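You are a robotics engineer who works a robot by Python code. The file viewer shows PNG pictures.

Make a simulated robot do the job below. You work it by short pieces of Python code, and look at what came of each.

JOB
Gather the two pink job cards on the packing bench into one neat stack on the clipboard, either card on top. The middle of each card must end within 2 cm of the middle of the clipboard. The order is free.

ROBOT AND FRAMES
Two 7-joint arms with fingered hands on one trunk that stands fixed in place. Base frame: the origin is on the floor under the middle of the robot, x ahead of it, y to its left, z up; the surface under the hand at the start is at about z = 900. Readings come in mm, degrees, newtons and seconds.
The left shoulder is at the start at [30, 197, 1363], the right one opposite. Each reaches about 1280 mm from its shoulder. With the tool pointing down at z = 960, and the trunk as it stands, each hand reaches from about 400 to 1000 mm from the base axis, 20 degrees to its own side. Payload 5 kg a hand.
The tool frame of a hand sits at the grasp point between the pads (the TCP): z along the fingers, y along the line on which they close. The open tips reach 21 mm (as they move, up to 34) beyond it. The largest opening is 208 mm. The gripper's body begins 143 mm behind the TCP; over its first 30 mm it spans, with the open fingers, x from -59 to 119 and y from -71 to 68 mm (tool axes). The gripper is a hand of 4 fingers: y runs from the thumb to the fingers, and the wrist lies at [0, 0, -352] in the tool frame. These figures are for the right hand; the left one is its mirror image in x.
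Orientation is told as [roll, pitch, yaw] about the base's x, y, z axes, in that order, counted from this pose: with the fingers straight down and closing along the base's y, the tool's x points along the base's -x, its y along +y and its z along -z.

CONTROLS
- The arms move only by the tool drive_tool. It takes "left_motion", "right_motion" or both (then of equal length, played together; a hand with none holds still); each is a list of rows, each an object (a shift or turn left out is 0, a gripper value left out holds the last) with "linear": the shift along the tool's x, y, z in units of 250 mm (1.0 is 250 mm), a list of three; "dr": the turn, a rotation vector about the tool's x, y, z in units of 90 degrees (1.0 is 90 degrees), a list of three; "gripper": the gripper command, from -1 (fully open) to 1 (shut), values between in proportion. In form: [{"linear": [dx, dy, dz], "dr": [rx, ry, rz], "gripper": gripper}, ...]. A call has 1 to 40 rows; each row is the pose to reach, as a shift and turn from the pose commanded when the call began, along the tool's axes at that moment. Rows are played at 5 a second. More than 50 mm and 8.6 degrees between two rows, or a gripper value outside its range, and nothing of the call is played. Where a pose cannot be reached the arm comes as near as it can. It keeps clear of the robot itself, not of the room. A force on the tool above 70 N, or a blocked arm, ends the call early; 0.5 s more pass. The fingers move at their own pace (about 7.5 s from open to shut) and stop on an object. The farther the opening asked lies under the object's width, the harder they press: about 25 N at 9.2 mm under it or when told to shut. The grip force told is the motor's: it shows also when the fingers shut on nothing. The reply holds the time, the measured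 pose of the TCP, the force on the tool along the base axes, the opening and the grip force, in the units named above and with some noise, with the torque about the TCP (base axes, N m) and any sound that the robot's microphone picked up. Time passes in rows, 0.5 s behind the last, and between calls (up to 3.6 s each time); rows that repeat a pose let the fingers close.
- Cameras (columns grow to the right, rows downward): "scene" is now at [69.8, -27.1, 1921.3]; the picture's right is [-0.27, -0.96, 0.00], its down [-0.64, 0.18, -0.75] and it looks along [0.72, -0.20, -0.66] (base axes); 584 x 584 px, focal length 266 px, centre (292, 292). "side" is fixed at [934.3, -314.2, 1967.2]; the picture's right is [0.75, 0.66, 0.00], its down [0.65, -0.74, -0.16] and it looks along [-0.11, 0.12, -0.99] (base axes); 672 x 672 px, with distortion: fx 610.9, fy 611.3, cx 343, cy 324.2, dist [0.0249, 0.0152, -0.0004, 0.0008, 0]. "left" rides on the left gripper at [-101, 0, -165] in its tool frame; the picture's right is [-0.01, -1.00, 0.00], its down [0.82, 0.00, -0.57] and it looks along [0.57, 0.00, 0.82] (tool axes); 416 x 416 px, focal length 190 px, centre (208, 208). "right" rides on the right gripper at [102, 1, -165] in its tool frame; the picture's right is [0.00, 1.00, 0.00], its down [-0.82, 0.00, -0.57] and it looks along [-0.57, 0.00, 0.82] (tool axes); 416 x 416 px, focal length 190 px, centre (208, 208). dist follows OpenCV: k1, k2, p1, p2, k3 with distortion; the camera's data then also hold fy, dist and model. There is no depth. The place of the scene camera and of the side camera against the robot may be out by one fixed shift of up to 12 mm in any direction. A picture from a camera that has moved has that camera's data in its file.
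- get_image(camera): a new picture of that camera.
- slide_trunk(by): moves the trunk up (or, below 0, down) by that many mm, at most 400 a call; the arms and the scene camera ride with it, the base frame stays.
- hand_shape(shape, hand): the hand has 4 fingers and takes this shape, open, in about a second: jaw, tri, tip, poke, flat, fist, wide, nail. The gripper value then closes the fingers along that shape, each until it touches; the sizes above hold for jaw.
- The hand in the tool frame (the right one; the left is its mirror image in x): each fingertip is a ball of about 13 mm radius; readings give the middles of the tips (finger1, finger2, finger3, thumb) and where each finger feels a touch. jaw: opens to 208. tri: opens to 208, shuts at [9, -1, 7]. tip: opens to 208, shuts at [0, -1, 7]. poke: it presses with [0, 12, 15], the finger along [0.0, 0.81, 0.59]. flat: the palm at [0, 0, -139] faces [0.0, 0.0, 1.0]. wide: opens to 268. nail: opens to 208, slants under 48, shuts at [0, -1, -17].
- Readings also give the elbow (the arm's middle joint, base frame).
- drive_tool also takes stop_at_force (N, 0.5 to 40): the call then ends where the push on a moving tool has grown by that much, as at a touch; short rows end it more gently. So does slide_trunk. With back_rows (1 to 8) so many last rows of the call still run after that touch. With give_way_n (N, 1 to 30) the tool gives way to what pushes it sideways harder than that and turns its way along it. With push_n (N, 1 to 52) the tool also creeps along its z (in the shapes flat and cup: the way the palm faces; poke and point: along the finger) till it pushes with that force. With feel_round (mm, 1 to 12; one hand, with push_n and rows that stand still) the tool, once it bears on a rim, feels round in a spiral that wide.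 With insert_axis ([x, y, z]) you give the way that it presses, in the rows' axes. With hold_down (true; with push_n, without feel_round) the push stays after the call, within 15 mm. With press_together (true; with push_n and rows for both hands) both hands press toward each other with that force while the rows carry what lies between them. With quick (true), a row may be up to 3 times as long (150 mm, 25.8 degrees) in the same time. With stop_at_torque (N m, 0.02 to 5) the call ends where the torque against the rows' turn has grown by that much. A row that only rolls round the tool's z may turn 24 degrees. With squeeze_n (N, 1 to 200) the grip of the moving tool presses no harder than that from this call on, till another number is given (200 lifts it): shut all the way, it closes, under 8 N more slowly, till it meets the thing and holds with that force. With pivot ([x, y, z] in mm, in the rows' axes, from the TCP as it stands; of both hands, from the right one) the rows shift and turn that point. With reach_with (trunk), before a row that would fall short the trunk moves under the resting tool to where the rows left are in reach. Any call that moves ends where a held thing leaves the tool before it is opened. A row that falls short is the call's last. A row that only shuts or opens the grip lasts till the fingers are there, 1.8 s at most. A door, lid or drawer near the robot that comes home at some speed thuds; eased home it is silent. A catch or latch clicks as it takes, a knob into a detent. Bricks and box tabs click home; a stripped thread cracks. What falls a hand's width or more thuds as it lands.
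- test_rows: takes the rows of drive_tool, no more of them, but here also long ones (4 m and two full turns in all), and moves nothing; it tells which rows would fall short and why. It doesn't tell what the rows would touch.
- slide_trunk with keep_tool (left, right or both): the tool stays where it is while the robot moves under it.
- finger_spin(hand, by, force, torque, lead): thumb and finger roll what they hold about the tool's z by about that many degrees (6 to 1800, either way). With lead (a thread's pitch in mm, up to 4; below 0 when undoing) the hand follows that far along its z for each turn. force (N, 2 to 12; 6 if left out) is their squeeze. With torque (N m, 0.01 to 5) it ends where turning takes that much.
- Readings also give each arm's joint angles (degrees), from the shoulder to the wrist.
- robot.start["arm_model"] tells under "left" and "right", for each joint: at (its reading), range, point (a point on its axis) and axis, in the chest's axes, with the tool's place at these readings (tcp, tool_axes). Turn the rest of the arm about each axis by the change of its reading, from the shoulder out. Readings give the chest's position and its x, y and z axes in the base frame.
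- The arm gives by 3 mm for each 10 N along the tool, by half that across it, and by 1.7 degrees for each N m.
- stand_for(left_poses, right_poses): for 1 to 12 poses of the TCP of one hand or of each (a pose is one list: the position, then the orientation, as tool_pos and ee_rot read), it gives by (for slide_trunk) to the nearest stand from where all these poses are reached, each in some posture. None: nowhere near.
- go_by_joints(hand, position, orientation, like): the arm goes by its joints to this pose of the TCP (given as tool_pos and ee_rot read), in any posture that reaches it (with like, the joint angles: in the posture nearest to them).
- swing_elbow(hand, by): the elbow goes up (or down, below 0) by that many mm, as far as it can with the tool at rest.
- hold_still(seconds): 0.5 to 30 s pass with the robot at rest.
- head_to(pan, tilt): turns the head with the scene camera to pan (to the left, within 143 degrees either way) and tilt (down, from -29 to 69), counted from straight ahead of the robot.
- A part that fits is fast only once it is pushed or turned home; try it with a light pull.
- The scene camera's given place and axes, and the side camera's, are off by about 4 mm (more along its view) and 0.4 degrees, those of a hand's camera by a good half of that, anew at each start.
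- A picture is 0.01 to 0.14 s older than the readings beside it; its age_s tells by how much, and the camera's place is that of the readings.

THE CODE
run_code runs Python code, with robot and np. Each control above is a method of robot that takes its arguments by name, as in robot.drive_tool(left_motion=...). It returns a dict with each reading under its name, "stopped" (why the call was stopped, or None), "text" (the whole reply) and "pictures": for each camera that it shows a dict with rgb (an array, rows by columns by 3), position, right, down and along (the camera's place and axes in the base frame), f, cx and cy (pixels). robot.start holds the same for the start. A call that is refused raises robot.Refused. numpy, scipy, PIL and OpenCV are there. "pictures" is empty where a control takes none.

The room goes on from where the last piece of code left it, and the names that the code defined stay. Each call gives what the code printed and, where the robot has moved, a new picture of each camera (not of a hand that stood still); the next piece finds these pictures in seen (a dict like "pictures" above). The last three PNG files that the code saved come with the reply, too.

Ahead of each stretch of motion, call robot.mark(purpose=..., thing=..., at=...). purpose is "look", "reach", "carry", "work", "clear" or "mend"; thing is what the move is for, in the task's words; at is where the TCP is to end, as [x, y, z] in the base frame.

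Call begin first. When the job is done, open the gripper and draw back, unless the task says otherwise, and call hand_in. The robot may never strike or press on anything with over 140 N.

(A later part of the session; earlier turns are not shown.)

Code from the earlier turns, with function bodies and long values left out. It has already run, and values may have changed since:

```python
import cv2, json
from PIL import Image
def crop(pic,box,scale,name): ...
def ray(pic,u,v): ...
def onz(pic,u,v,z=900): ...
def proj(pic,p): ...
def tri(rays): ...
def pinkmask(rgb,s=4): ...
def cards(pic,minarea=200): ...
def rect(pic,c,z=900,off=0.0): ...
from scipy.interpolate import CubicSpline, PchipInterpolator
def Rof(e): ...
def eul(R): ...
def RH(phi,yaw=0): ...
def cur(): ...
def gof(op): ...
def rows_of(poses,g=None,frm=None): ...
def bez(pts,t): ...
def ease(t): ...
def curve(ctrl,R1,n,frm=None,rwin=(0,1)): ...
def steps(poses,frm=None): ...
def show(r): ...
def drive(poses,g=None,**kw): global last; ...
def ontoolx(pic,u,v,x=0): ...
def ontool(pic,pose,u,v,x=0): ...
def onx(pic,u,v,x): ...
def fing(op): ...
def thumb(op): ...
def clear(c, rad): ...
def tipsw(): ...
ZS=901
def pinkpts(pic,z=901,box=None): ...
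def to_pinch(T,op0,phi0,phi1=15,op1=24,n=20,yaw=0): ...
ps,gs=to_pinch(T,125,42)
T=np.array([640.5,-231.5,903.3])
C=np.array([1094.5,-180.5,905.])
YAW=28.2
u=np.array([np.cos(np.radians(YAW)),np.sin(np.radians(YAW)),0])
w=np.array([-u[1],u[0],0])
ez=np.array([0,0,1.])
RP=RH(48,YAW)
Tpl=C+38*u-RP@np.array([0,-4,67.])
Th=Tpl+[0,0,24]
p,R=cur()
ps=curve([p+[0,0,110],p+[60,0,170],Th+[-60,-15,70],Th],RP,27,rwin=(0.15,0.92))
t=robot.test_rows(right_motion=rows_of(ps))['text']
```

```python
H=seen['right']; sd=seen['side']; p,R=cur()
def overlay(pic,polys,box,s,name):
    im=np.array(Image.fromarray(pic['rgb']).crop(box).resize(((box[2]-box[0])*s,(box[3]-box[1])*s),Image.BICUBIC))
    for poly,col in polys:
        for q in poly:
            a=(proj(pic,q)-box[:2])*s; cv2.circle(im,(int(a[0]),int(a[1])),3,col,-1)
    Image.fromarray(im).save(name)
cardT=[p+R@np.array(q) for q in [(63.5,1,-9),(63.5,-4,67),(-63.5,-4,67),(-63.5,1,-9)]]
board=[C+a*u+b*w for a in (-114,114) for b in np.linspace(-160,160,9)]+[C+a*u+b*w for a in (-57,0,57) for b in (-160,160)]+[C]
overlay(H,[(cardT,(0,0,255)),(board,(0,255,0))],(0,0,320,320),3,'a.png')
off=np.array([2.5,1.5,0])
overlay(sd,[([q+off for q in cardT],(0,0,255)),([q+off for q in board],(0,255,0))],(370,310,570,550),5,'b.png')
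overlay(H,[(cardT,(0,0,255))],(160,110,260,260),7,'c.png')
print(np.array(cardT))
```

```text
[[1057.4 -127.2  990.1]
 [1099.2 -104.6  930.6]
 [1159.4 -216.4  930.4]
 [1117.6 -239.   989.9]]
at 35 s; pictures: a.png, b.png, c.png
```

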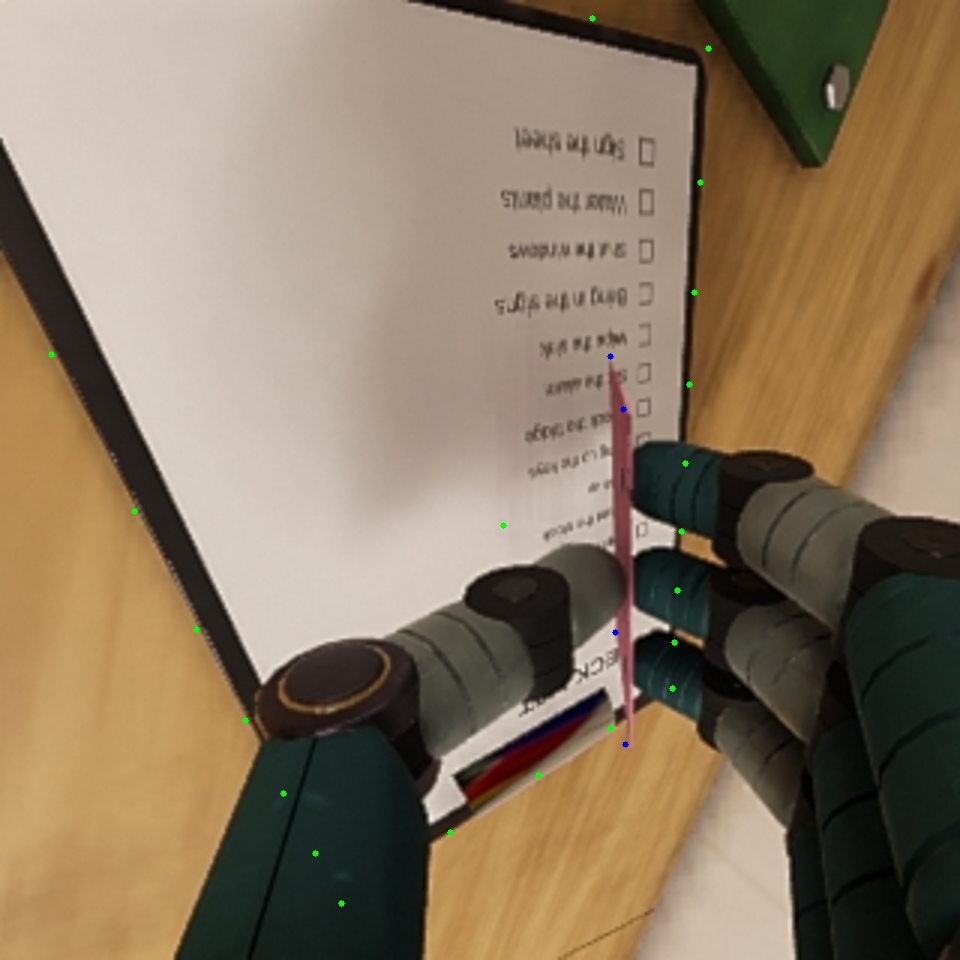

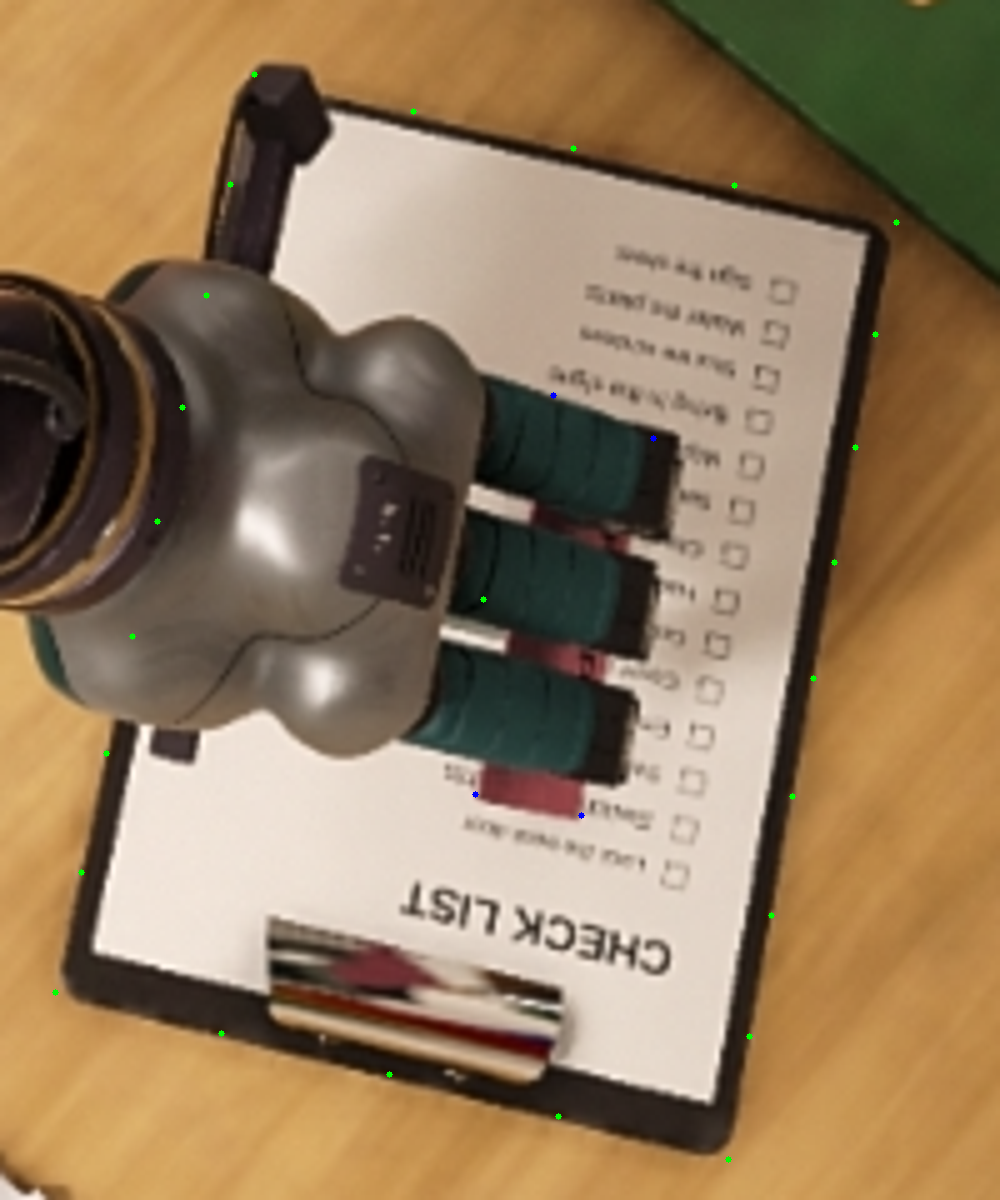

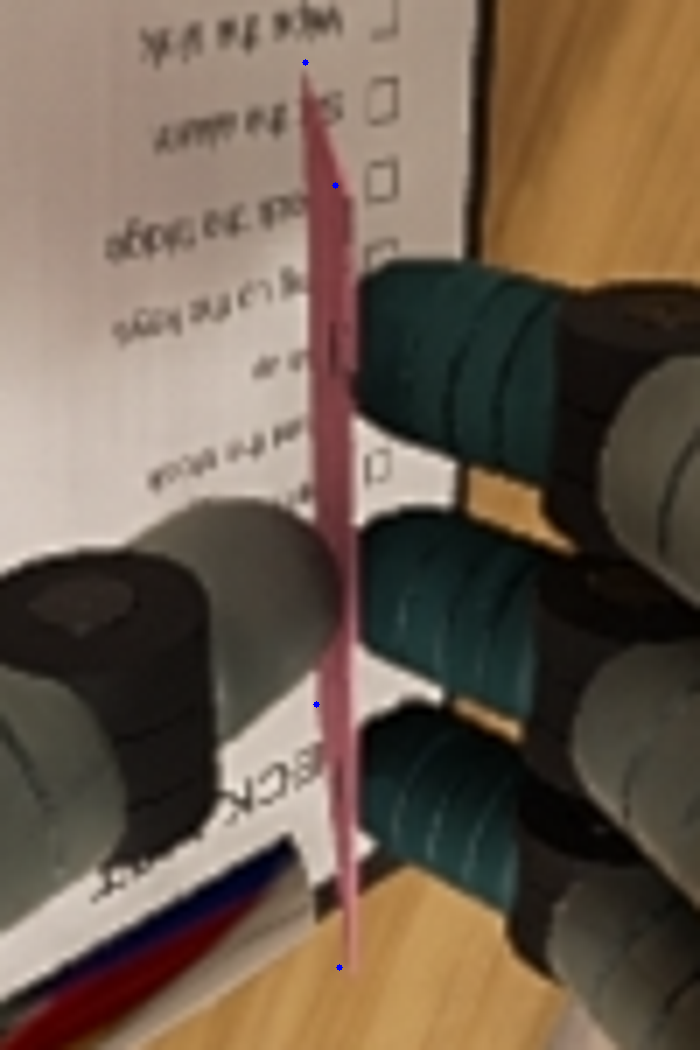

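```python
p,R=cur(); T1=p+np.array([0,0,-25.5])-0.5*u
robot.mark(purpose='carry',thing='right pink job card',at=list(T1))
r=drive(curve([T1],R,6)); placeB=cur()
p,R=cur(); T2=p-30*u+32*ez
robot.mark(purpose='clear',thing='right pink job card',at=list(T2))
r=drive([(p,R)],gof(14))
I1=robot.get_image(camera='right')['pictures']['right']; crop(I1,(80,60,320,300),4,'a.png')
r=drive(curve([T2],R,8)); print(tipsw())
```

```text
stopped: None
time_s: 36.6
right_tool_pos: [1090.6, -182.2, 955.9]
right_ee_rot: [42.4, 0.1, -61.7]
right_ft_force: [-0.5, -0.8, 0.4]
right_ft_torque: [0.0, 0.0, -0.02]
right_opening: 0.3
right_grasp_force: 10.4
right_shape: jaw
right_fingertips: [[37.0, 12.2, 7.8], [-0.7, 12.1, 7.6], [-37.1, 11.6, 7.5], [0.1, -14.3, 5.8]]
right_touch: [[36.4, 1.3, 7.2], [-0.6, 0.8, 7.9], [-36.7, 1.1, 7.8], [0.4, -1.8, 6.9]]
right_joint angles: [-1.6, 73.7, -26.4, 52.9, -116.3, -29.9, 96.9]
right_elbow: [501.0, -235.7, 1454.7]
right joints allow a turn about the tool's z of: [70.0, -290.0]
trunk travel left (down, up): [-215.0, 275.0]
chest position: [6.7, -0.6, 1361.4]
stopped: None
time_s: 37.9
right_tool_pos: [1090.6, -182.0, 956.0]
right_ee_rot: [42.4, 0.1, -61.7]
right_ft_force: [0.2, -0.2, 0.3]
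right_mean force: [-0.03, 0.04, 0.04]
right_ft_torque: [0.03, -0.03, 0.03]
right_opening: 14.0
right_grasp_force: 0.0
right_shape: jaw
right_fingertips: [[36.9, 19.8, 8.7], [-0.2, 19.5, 8.5], [-37.2, 19.1, 7.6], [-0.5, -21.5, 5.1]]
right_joint angles: [-1.7, 73.7, -26.5, 52.9, -116.4, -29.9, 97.0]
right_elbow: [500.2, -236.6, 1452.1]
right joints allow a turn about the tool's z of: [70.0, -290.0]
trunk travel left (down, up): [-215.0, 275.0]
chest position: [6.8, -0.6, 1361.4]
stopped: None
time_s: 40.2
right_tool_pos: [1062.8, -196.0, 987.6]
right_ee_rot: [42.4, 0.2, -61.6]
right_ft_force: [-0.3, 0.5, -0.1]
right_ft_torque: [-0.04, -0.01, 0.02]
right_opening: 13.1
right_grasp_force: 0.0
right_shape: jaw
right_fingertips: [[36.9, 19.8, 8.7], [-0.2, 19.5, 8.5], [-37.2, 19.1, 7.6], [0.6, -23.1, 5.8]]
right_joint angles: [-2.1, 67.2, -24.8, 62.0, -114.5, -28.3, 91.4]
right_elbow: [487.0, -251.6, 1504.6]
right joints allow a turn about the tool's z of: [80.0, -290.0]
trunk travel left (down, up): [-215.0, 275.0]
chest position: [6.7, -0.7, 1361.4]
[[1063.3 -153.8  994.7]
 [1080.6 -186.6  994.5]
 [1097.4 -219.6  994.7]
 [1050.9 -201.7  967.7]]
at 40 s; pictures: scene, right, side, a.png
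```

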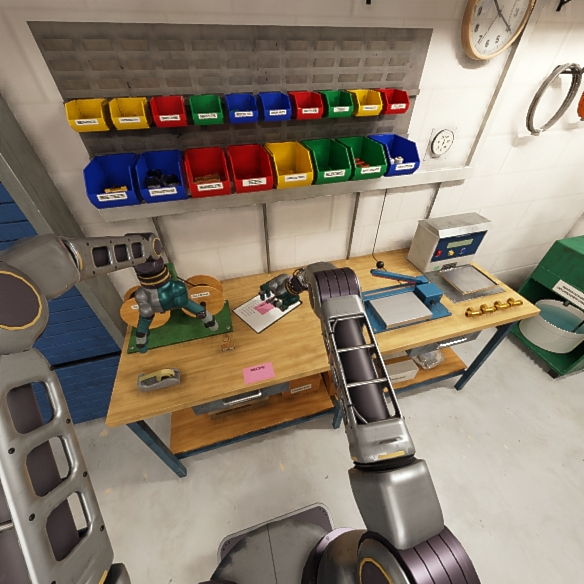

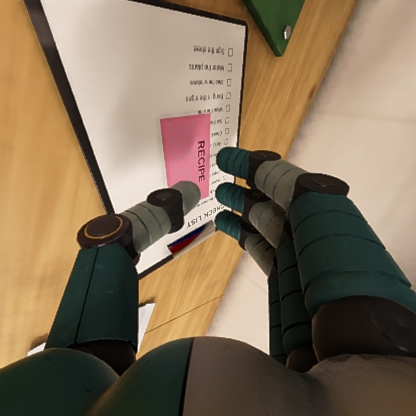

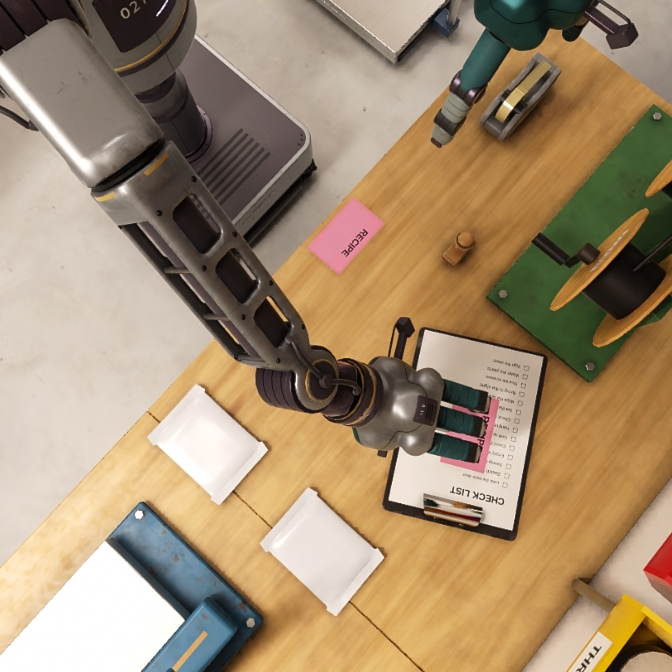

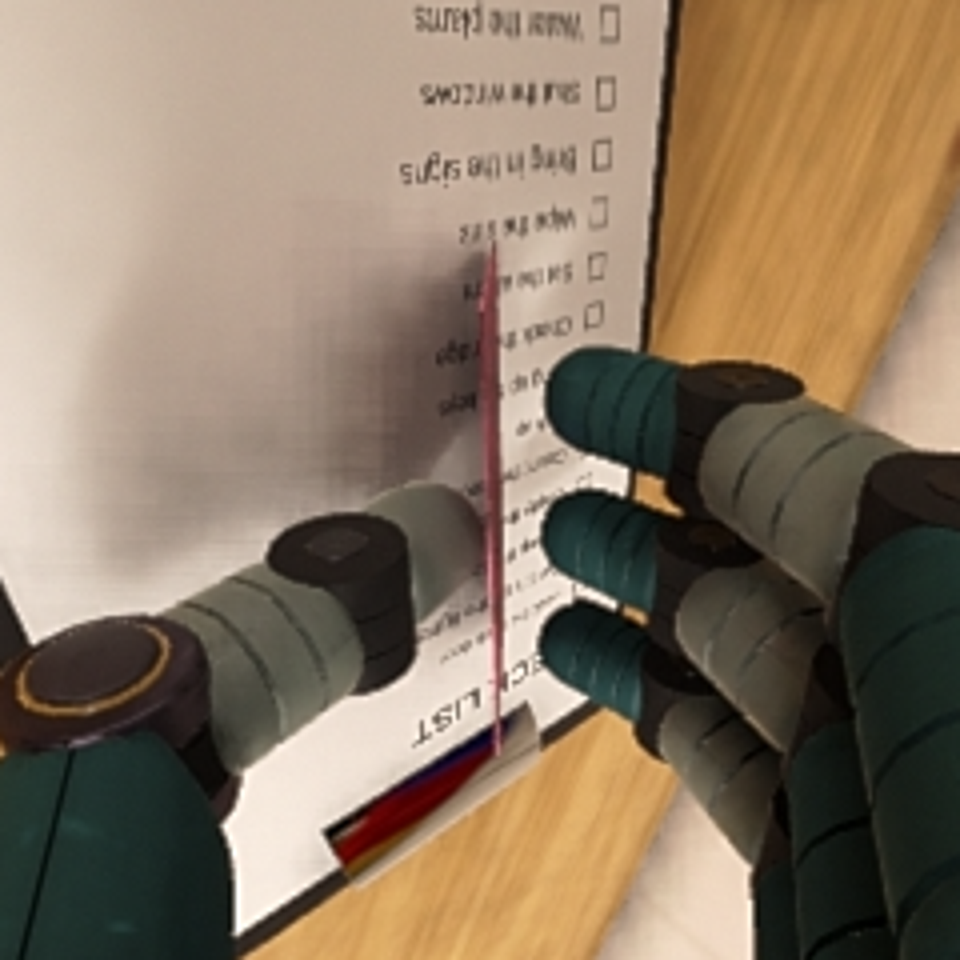

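```python
Cs=np.array([1097.3,-179.9,904])
W=pinkpts(seen['side'],904.5,box=(950,1250,-330,-30)); a=(W-Cs)@u; b=(W-Cs)@w
print('side a',a.min(),a.max(),'b',b.min(),b.max())
W2=pinkpts(seen['right'],904.5,box=(950,1250,-330,-30)); a2=(W2-C)@u; b2=(W2-C)@w
print('hand a',a2.min(),a2.max(),'b',b2.min(),b2.max())
offB=np.array([a.max()-38.5,(b.min()+b.max())/2]); print(offB)
# path for the middle fingertip: back over the edge, then down and in on the card
p,R=cur(); RA=RH(38); n=30
fA=np.array([712.5,-57.5,ZS+13+7]); TA=fA-RA@fing(115)
ps=curve([p+[-60,-10,50],[720,-90,1075],[600,-57.5,1010],[640,-57.5,930],TA],RA,n,rwin=(0,0.8))
for i,(q,Ri) in enumerate(ps):
    o=min(115,14+26*max(0,(i+1)*0.2-0.4)); of=min(115,14+32*(i+1)*0.2)
    print(i+1,q,[round(clear(q+Ri@fn(oo),rd)) for oo in (o,of) for fn,rd in ((fing,13),(thumb,15))])
print(steps(ps)); print(robot.test_rows(right_motion=rows_of(ps))['text'])
```

```text
side a -33.74845707812924 46.300746513005926 b -64.03643935127097 64.74199014369363
hand a -33.021224925271476 47.16937739346962 b -66.38466207125556 64.79014682421496
[7.8 0.4]
1 [1061.8 -196.1  988.4] [82, 53, 84, 51]
2 [1058.6 -196.4  990.8] [84, 55, 89, 51]
3 [1052.7 -196.5  994.5] [90, 57, 95, 53]
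4 [1043.4 -195.7  999.4] [97, 60, 102, 55]
5 [1029.9 -193.6 1005.1] [104, 64, 110, 59]
6 [1011.6 -189.8 1011.3] [113, 69, 119, 62]
7 [ 988.5 -184.  1017.6] [121, 73, 128, 66]
8 [ 960.6 -176.1 1023.5] [129, 77, 136, 70]
9 [ 928.8 -166.4 1028.5] [136, 80, 144, 72]
10 [ 893.9 -155.2 1032. ] [142, 81, 150, 73]
11 [ 857.4 -143.  1033.7] [146, 81, 154, 72]
12 [ 820.7 -130.4 1033.2] [147, 78, 157, 69]
13 [ 785.2 -117.8 1030.3] [147, 73, 157, 63]
14 [ 752.3 -106.  1024.8] [144, 65, 154, 55]
15 [ 723.1  -95.2 1017.1] [138, 55, 149, 44]
16 [ 698.5  -85.8 1007.1] [131, 43, 142, 32]
17 [678.8 -77.9 995.4] [122, 32, 130, 28]
18 [664.1 -71.6 982.4] [111, 29, 118, 29]
19 [654.2 -66.8 968.5] [99, 31, 104, 34]
20 [648.4 -63.3 954.3] [87, 36, 90, 39]
21 [646.  -60.8 940.3] [76, 40, 77, 41]
22 [646.2 -59.3 926.8] [63, 40, 63, 40]
23 [648.1 -58.4 914.4] [51, 38, 51, 38]
24 [651.  -57.9 903.2] [40, 36, 40, 36]
25 [654.1 -57.6 893.4] [30, 36, 30, 36]
26 [657.  -57.5 885.3] [22, 37, 22, 37]
27 [659.5 -57.5 878.9] [15, 39, 15, 39]
28 [661.3 -57.5 874.2] [11, 41, 11, 41]
29 [662.4 -57.5 871.3] [8, 42, 8, 42]
30 [662.8 -57.5 870.4] [7, 42, 7, 42]
(np.float64(38.869485941119365), np.float64(1.8683877818266685))
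every row is in reach
right fingertips at the last pose, as now bent (base frame): [[683.0, -20.0, 882.0], [681.0, -57.0, 882.0], [681.0, -94.0, 882.0], [654.0, -57.0, 850.0]]
at 40 s; pictures: scene, side
```

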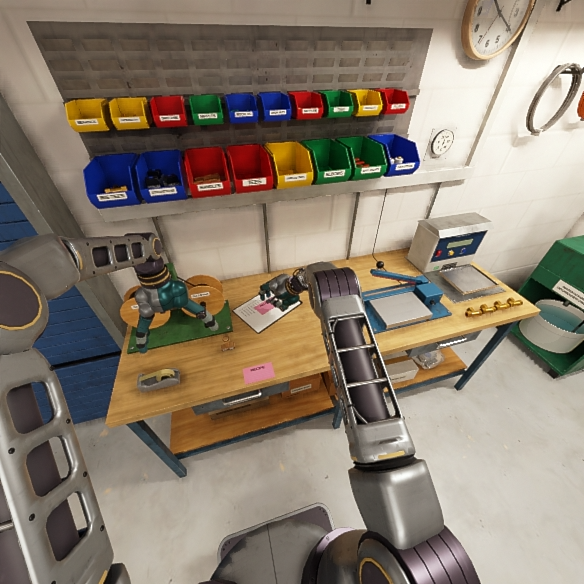

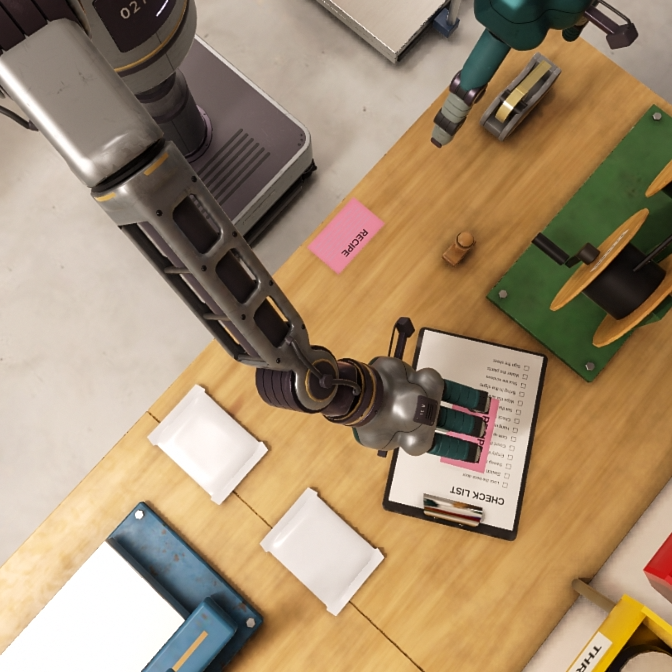

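```python
extra=[(TA+[-41,0,-7],RA),(np.array([630,-57.5,885]),RH(26)),(np.array([641.5,-57.5,904]),RH(15.5))]
t=robot.test_rows(right_motion=rows_of(ps+extra))['text']; print(t)
if t.startswith('every row'):
    robot.mark(purpose='reach',thing='left pink job card',at=list(TA))
    r=drive(ps,gof(115)); print(tipsw())
```

```text
every row is in reach
right fingertips at the last pose, as now bent (base frame): [[656.0, -20.0, 922.0], [655.0, -57.0, 921.0], [655.0, -94.0, 921.0], [642.0, -57.0, 881.0]]
stopped: None
time_s: 46.7
right_tool_pos: [662.3, -56.3, 872.0]
right_ee_rot: [51.9, -0.4, -90.2]
right_ft_force: [0.1, 0.3, 0.3]
right_ft_torque: [-0.02, 0.0, 0.0]
right_opening: 114.0
right_grasp_force: 0.1
right_shape: jaw
right_fingertips: [[37.2, 70.3, 9.6], [-0.2, 70.0, 7.9], [-36.5, 69.7, 9.2], [0.2, -73.2, 6.1]]
right_joint angles: [-40.7, 78.3, -29.2, 130.4, 17.8, -61.8, 19.9]
right_elbow: [403.6, 56.8, 1522.8]
right joints allow a turn about the tool's z of: [280.0, -90.0]
trunk travel left (down, up): [-215.0, 275.0]
chest position: [5.6, 0.9, 1362.0]
[[713.4 -18.9 921.1]
 [711.7 -56.3 922.2]
 [712.4 -92.6 921.4]
 [621.9 -56.4 810.6]]
at 47 s; pictures: scene, right, side
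```

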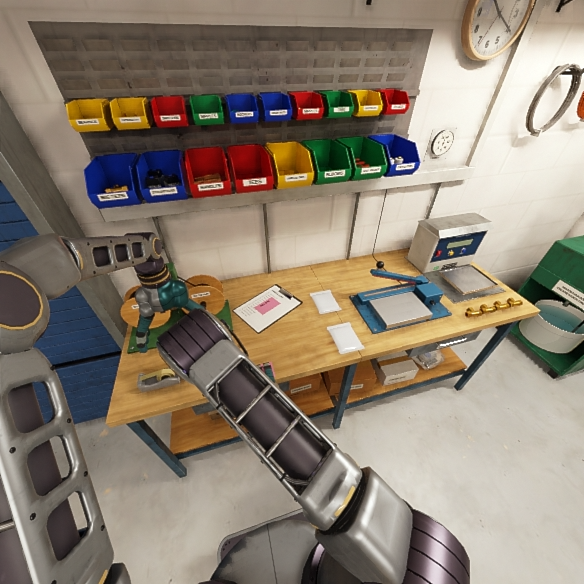

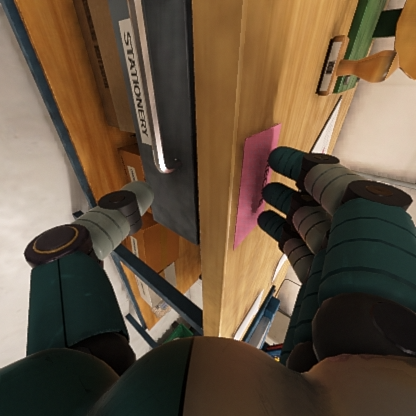

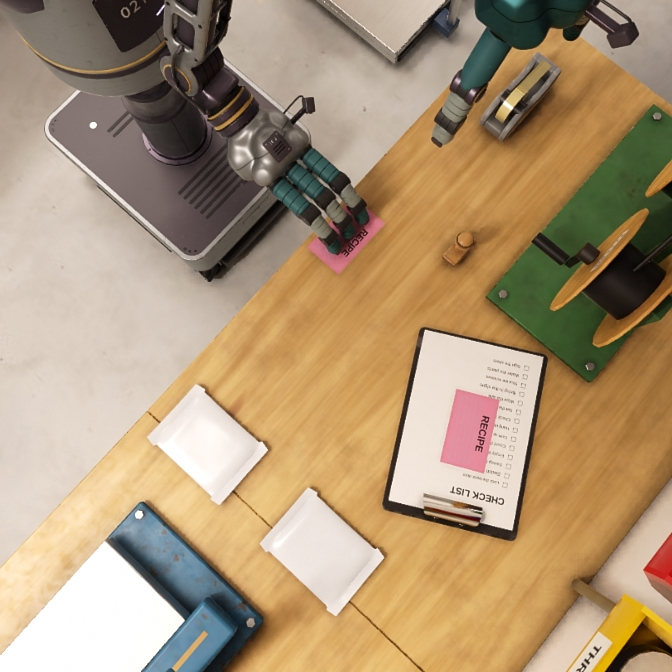

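```python
W=pinkpts(seen['side'],904.5,box=(950,1250,-330,-30)); rB=cv2.minAreaRect(W[:,:2].astype(np.float32)); print('first card',rB,(np.r_[rB[0],904]-Cs)@u,(np.r_[rB[0],904]-Cs)@w)
p,R=cur(); n=9
robot.mark(purpose='work',thing='left pink job card',at=list(p+[-41,0,-7.5]))
ps=[(p+np.array([0,-0.5,dz]),RA) for dz in (-1.5,-3,-3.5,-3.5)]+[(p+np.array([-41*ease(i/n),-0.5,-3.5]),RA) for i in range(1,n+1)]
r=drive(ps,push_n=4,insert_axis=(R.T@np.array([0,0,-1.])).tolist()); print(tipsw())
sd=robot.get_image(camera='side')['pictures']['side']
W=pinkpts(sd,box=(600,800,-140,30)); print(W.min(0),W.max(0),cv2.minAreaRect(W[:,:2].astype(np.float32)))
```

```text
first card ((1102.1044921875, -176.02976989746094), (77.89805603027344, 128.96835327148438), 26.93808364868164) 6.06309574543715 1.140480691642989
stopped: None
time_s: 49.8
right_tool_pos: [622.2, -56.6, 862.4]
right_ee_rot: [52.3, 0.1, -90.2]
right_ft_force: [2.1, -0.3, 4.9]
right_ft_torque: [0.0, -0.21, 0.01]
right_opening: 115.3
right_grasp_force: 0.1
right_shape: jaw
right_fingertips: [[37.0, 70.5, 9.8], [0.2, 70.9, 8.4], [-37.1, 71.6, 7.9], [0.2, -73.2, 6.1]]
right_touch: [[36.5, 62.0, 15.3], [-0.3, 62.2, 15.3], [-37.5, 62.1, 14.8], -]
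right_joint angles: [-40.7, 80.9, -26.8, 133.8, 19.8, -67.9, 21.2]
right_elbow: [405.0, 68.5, 1499.7]
right joints allow a turn about the tool's z of: [280.0, -80.0]
trunk travel left (down, up): [-215.0, 275.0]
chest position: [5.3, 1.0, 1362.0]
[[673.2 -19.9 912.3]
 [672.2 -56.7 913.4]
 [672.1 -94.  914.2]
 [582.3 -56.2 800.8]]
[ 635.2 -120.9  901. ] [713.1   7.9 901. ] ((674.8148803710938, -56.56572723388672), (129.1109619140625, 76.75911712646484), 88.75746154785156)
at 50 s; pictures: scene, right, side
```

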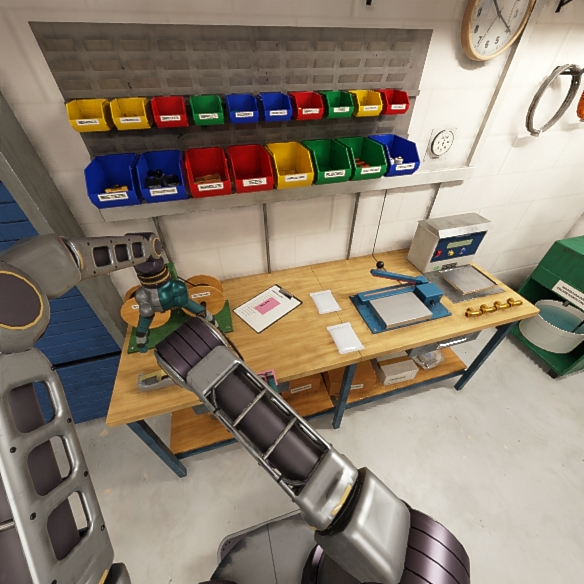

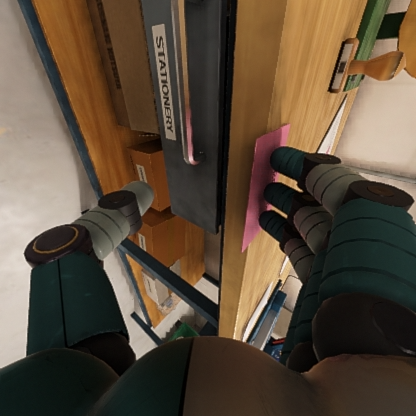

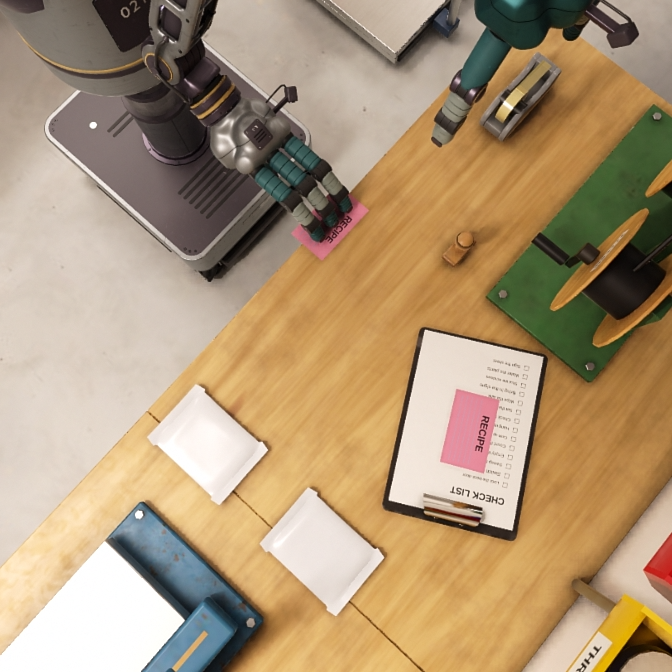

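```python
T=[641.8,-57.2,905.3]
ps,gs=to_pinch(T,115,38,op1=26,n=18,yaw=-0.5)
t=robot.test_rows(right_motion=rows_of(ps))['text']; print(t)
if t.startswith('every row'):
    robot.mark(purpose='reach',thing='left pink job card',at=T)
    r=drive(ps,gs); print(tipsw())
```

```text
thumb clearance 6.151323041097612 (np.float64(5.709265364202119), np.float64(2.0275499160382533))
every row is in reach
right fingertips at the last pose, as now bent (base frame): [[670.0, -21.0, 970.0], [669.0, -58.0, 970.0], [669.0, -95.0, 970.0], [628.0, -57.0, 832.0]]
stopped: None
time_s: 53.9
right_tool_pos: [641.6, -55.9, 902.5]
right_ee_rot: [74.5, 0.3, -90.0]
right_ft_force: [0.0, 0.3, 0.4]
right_ft_torque: [0.02, -0.01, -0.01]
right_opening: 29.2
right_grasp_force: 7.8
right_shape: jaw
right_fingertips: [[36.7, 24.5, 8.3], [0.9, 26.0, 7.8], [-37.0, 25.7, 8.5], [-0.2, -30.4, 5.2]]
right_joint angles: [-41.1, 93.6, -24.8, 129.5, 33.6, -93.6, 25.4]
right_elbow: [399.0, 107.0, 1399.1]
right joints allow a turn about the tool's z of: [270.0, -90.0]
trunk travel left (down, up): [-215.0, 275.0]
chest position: [5.5, 1.2, 1360.7]
[[656.1 -19.3 924.1]
 [656.1 -55.1 925.5]
 [656.7 -93.  924.8]
 [638.5 -55.9 871.8]]
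at 54 s; pictures: scene, right, side
```

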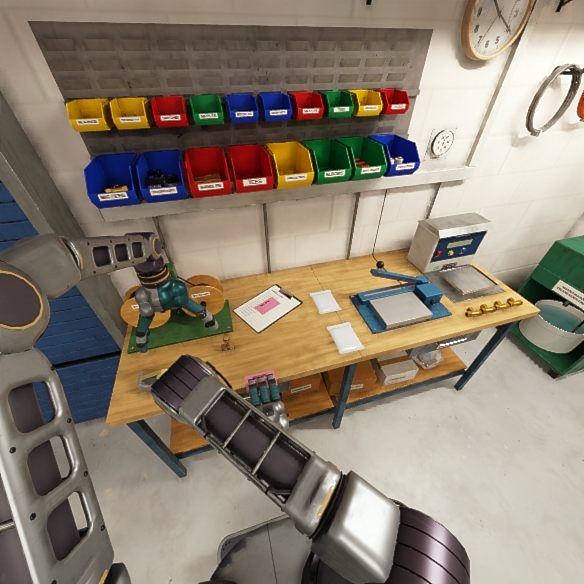

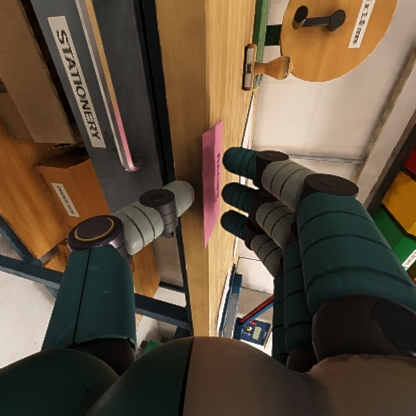

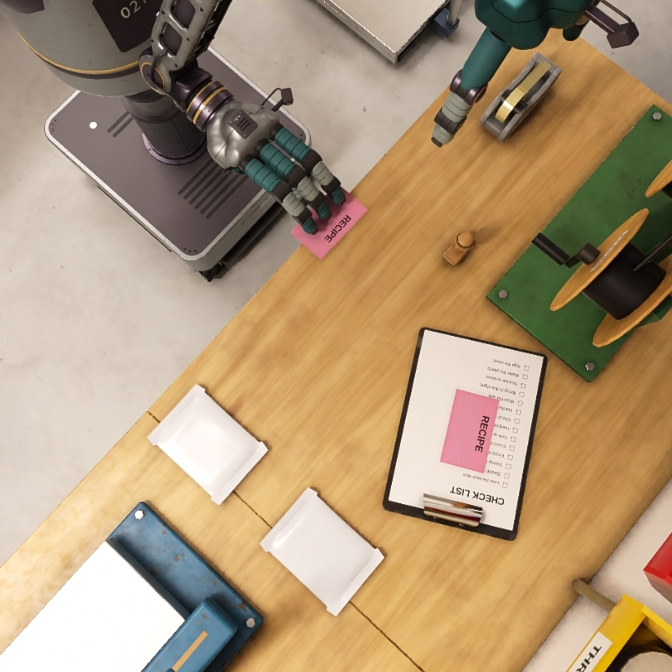

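```python
p,R=cur(); T=np.array([641.8,-57.0,903.2])
robot.mark(purpose='reach',thing='left pink job card',at=list(T))
r=drive([(T,R),(T,R)],[gof(20),1],squeeze_n=10); print(tipsw())
p,R=cur()
Th=placeB[0]+[0,0,24]
ps=curve([p+[0,0,110],p+[60,-10,170],Th+[-60,0,70],Th],RP,27,rwin=(0.15,0.92))
print(steps(ps),robot.test_rows(right_motion=rows_of(ps+[(placeB[0],RP)]))['text'])
```

```text
stopped: None
time_s: 56.5
right_tool_pos: [642.5, -58.9, 904.8]
right_ee_rot: [74.6, 0.5, -90.1]
right_ft_force: [-1.5, 0.9, 1.5]
right_ft_torque: [0.05, -0.04, 0.0]
right_opening: 2.0
right_grasp_force: 10.1
right_shape: jaw
right_fingertips: [[37.3, 12.2, 7.7], [0.3, 11.8, 8.4], [-37.1, 12.3, 8.7], [-0.1, -15.5, 5.5]]
right_touch: [[37.0, 0.4, 9.9], [0.7, 1.0, 10.4], [-37.2, 0.9, 11.3], [1.3, -6.7, 4.8]]
right_joint angles: [-41.0, 93.6, -24.9, 129.6, 33.4, -93.8, 25.6]
right_elbow: [400.9, 108.6, 1397.4]
right joints allow a turn about the tool's z of: [270.0, -90.0]
trunk travel left (down, up): [-215.0, 275.0]
chest position: [5.3, 1.3, 1360.7]
[[653.2 -21.7 914.8]
 [653.7 -58.7 913.9]
 [654.1 -96.1 914. ]
 [643.7 -58.9 888.4]]
(np.float64(39.253184399025834), np.float64(3.100918257726372)) every row is in reach
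right fingertips at the last pose, as now bent (base frame): [[1085.0, -144.0, 959.0], [1103.0, -177.0, 959.0], [1120.0, -209.0, 960.0], [1083.0, -187.0, 943.0]]
at 56 s; pictures: scene, right, side
```

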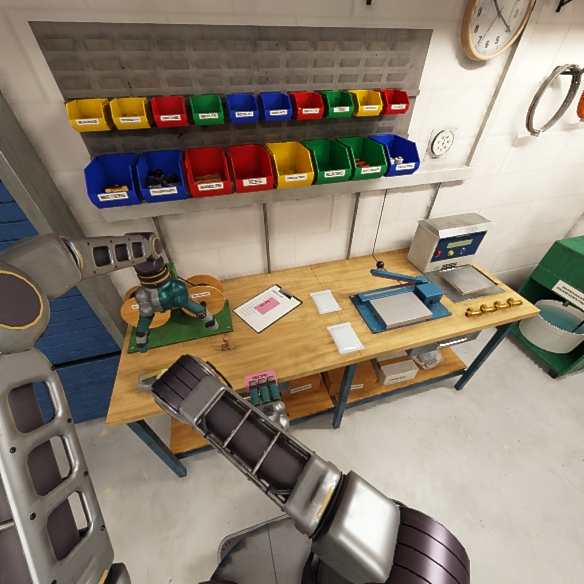

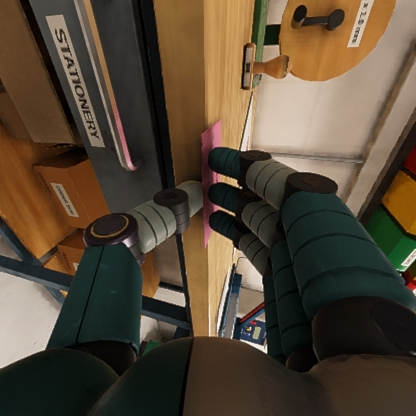

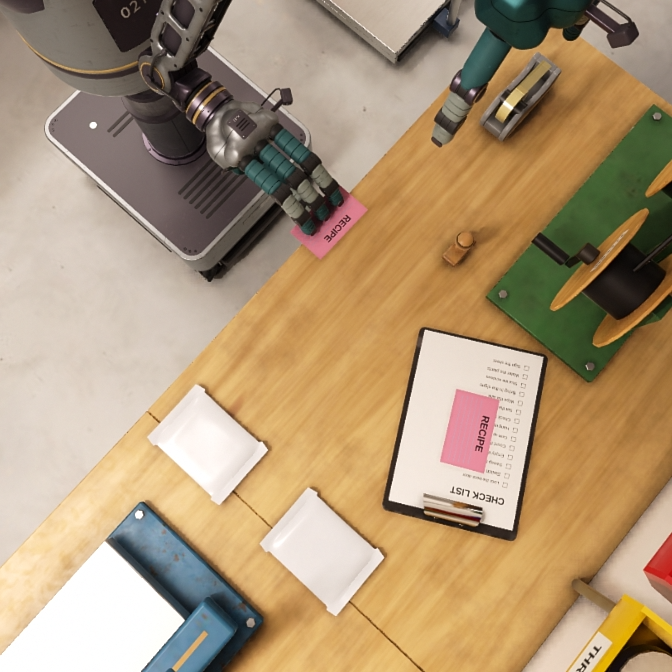

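```python
HB=H  # hand picture of the first card in the pinch
robot.mark(purpose='carry',thing='left pink job card',at=list(placeB[0]))
r=drive(ps)
H=robot.get_image(camera='right')['pictures']['right']; sd=robot.get_image(camera='side')['pictures']['side']; p,R=cur()
cardT=[p+R@np.array(q) for q in [(63.5,1,-9),(63.5,-4,67),(-63.5,-4,67),(-63.5,1,-9)]]
overlay(sd,[([q+off for q in cardT],(0,0,255)),([q+off for q in board],(0,255,0))],(370,310,570,550),5,'b.png')
overlay(H,[(cardT,(0,0,255))],(160,110,260,260),7,'c.png')
```

```text
stopped: None
time_s: 62.9
right_tool_pos: [1090.8, -181.5, 981.6]
right_ee_rot: [42.1, -0.2, -62.1]
right_ft_force: [-0.1, -0.2, 0.4]
right_ft_torque: [-0.01, 0.0, 0.0]
right_opening: 1.8
right_grasp_force: 9.8
right_shape: jaw
right_fingertips: [[36.6, 11.1, 8.1], [0.0, 10.6, 8.0], [-37.1, 12.3, 8.7], [0.3, -15.1, 4.7]]
right_touch: [[37.4, -1.0, 7.3], [-0.4, 0.7, 6.1], [-37.0, 1.2, 6.6], [0.2, -2.6, 6.2]]
right_joint angles: [-9.6, 76.1, -45.0, 54.6, -98.2, -37.8, 94.2]
right_elbow: [499.1, -181.0, 1462.4]
right joints allow a turn about the tool's z of: [70.0, -290.0]
trunk travel left (down, up): [-215.0, 275.0]
chest position: [8.2, -0.1, 1360.9]
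at 63 s; pictures: scene, right, side, b.png, c.png
```

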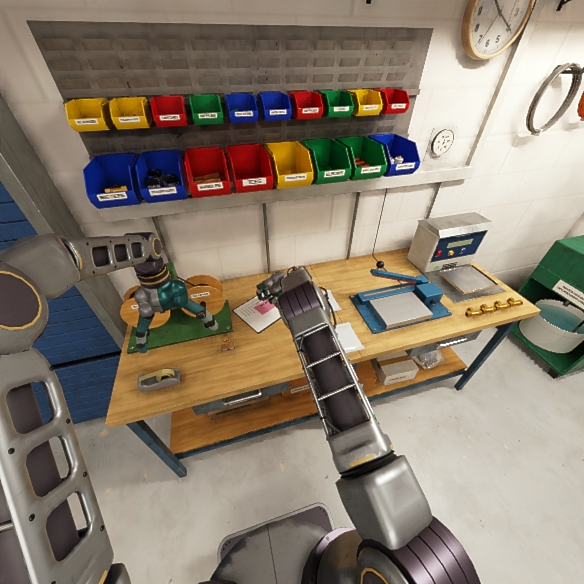

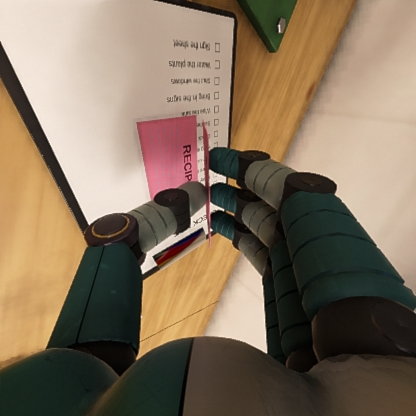

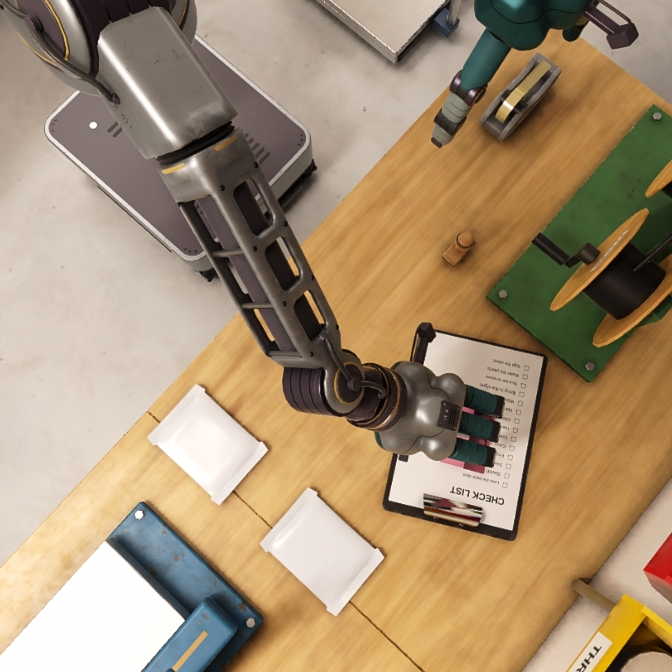

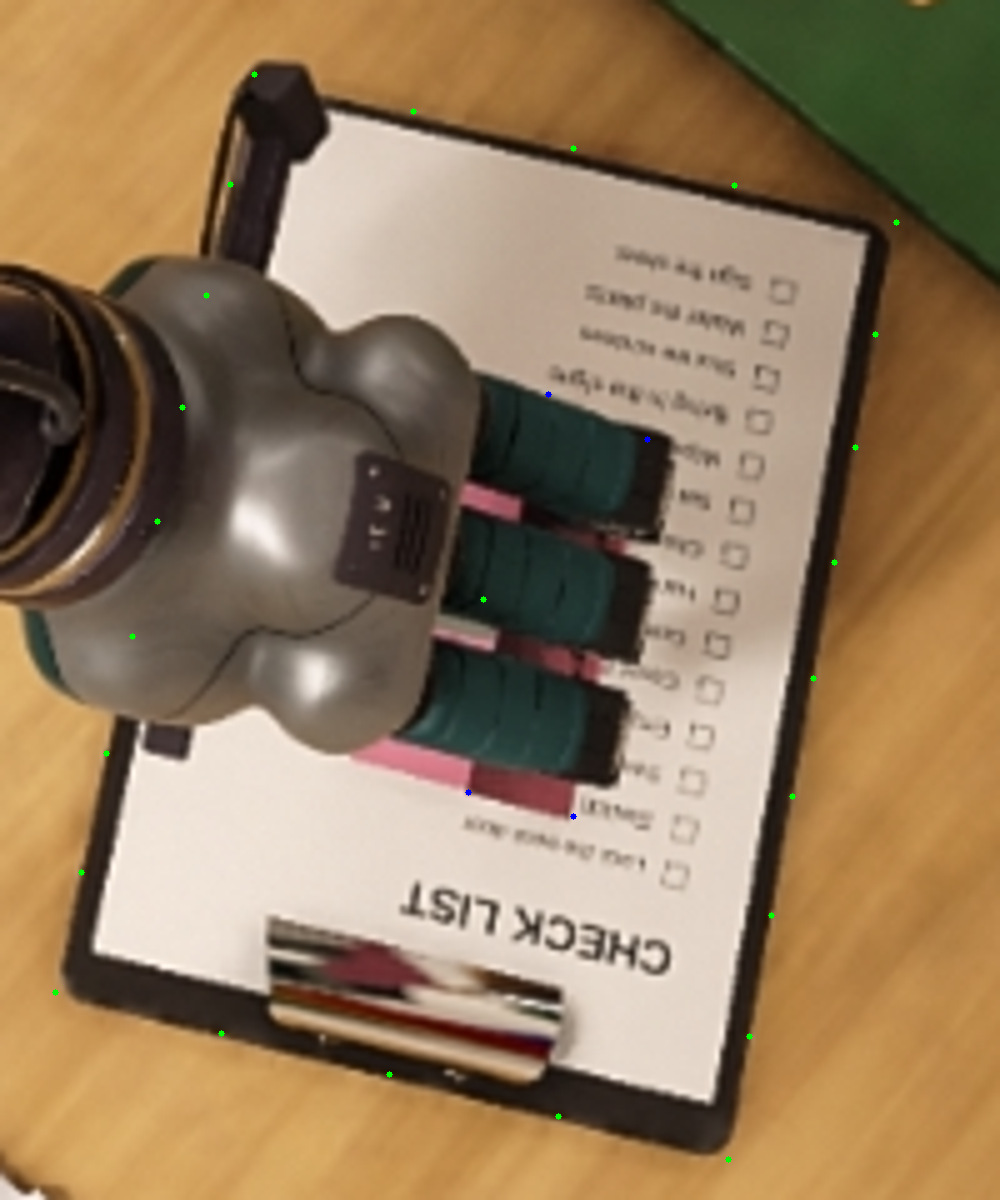

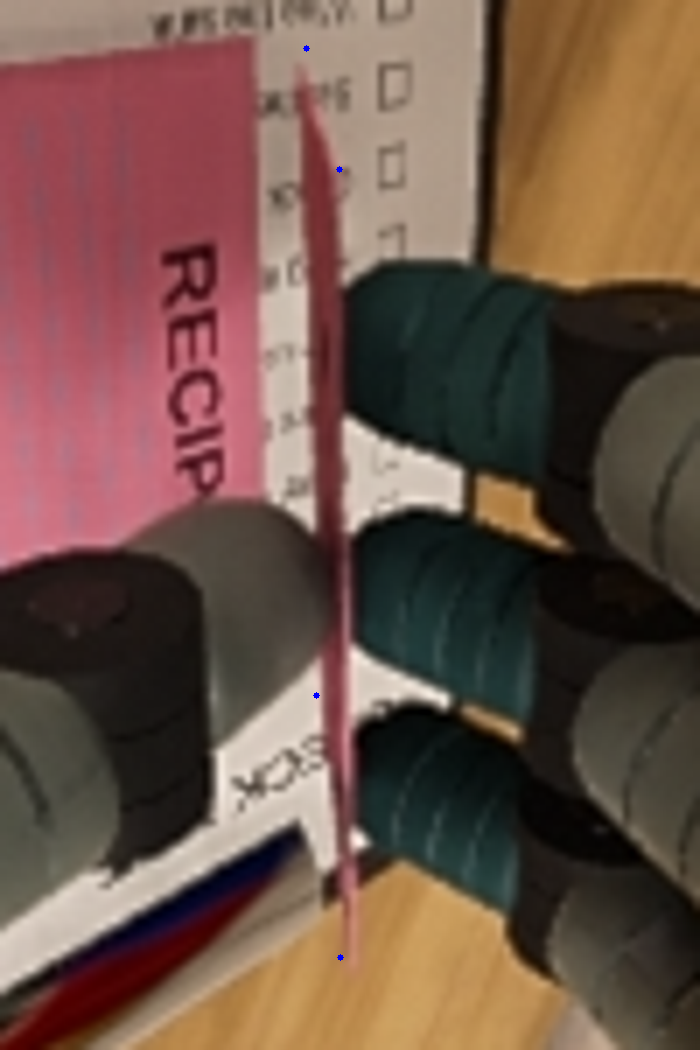

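```python
p,R=cur(); T1=p+np.array([0,0,-25.0])+0.5*u
robot.mark(purpose='carry',thing='left pink job card',at=list(T1))
r=drive(curve([T1],R,6))
p,R=cur(); T2=p-30*u+32*ez
robot.mark(purpose='clear',thing='left pink job card',at=list(T2))
r=drive([(p,R)],gof(14))
r=drive(curve([T2],R,8))
```

```text
stopped: None
time_s: 64.4
right_tool_pos: [1089.6, -183.2, 955.6]
right_ee_rot: [42.1, -0.3, -62.0]
right_ft_force: [0.5, 0.0, 0.6]
right_ft_torque: [0.01, -0.01, -0.01]
right_opening: 1.8
right_grasp_force: 10.1
right_shape: jaw
right_fingertips: [[36.6, 11.1, 8.1], [-0.1, 10.8, 7.3], [-37.1, 12.3, 8.7], [0.3, -15.1, 4.7]]
right_touch: [[36.9, 0.0, 8.1], [0.0, 0.8, 6.7], [-37.2, 1.0, 8.0], [0.4, -1.5, 4.9]]
right_joint angles: [-8.3, 78.0, -44.3, 53.0, -97.4, -37.2, 93.2]
right_elbow: [503.0, -184.9, 1440.7]
right joints allow a turn about the tool's z of: [70.0, -290.0]
trunk travel left (down, up): [-215.0, 275.0]
chest position: [8.2, -0.1, 1360.9]
stopped: None
time_s: 65.6
right_tool_pos: [1089.6, -183.3, 955.4]
right_ee_rot: [42.1, -0.2, -62.2]
right_ft_force: [-0.1, 0.5, -0.2]
right_mean force: [0.1, -0.06, 0.28]
right_ft_torque: [-0.01, -0.02, -0.01]
right_opening: 13.5
right_grasp_force: 0.1
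right_shape: jaw
right_fingertips: [[38.0, 18.3, 8.9], [-0.1, 18.7, 7.2], [-36.9, 18.9, 7.3], [-0.2, -22.4, 4.7]]
right_joint angles: [-8.3, 78.0, -44.3, 53.0, -97.4, -37.1, 93.2]
right_elbow: [503.0, -184.9, 1440.7]
right joints allow a turn about the tool's z of: [70.0, -290.0]
trunk travel left (down, up): [-215.0, 275.0]
chest position: [8.3, -0.1, 1360.9]
stopped: None
time_s: 67.8
right_tool_pos: [1062.4, -197.4, 988.2]
right_ee_rot: [41.9, -0.8, -61.7]
right_ft_force: [0.1, -0.3, 0.8]
right_ft_torque: [0.0, 0.03, 0.0]
right_opening: 14.0
right_grasp_force: 0.1
right_shape: jaw
right_fingertips: [[36.3, 20.6, 9.1], [-0.2, 20.3, 8.5], [-36.9, 18.9, 7.3], [-0.2, -22.4, 4.7]]
right_joint angles: [-10.5, 72.1, -43.7, 62.1, -96.0, -37.1, 87.2]
right_elbow: [493.9, -184.2, 1491.2]
right joints allow a turn about the tool's z of: [80.0, -290.0]
trunk travel left (down, up): [-215.0, 275.0]
chest position: [8.1, -0.2, 1360.9]
at 68 s; pictures: scene, right, side
```

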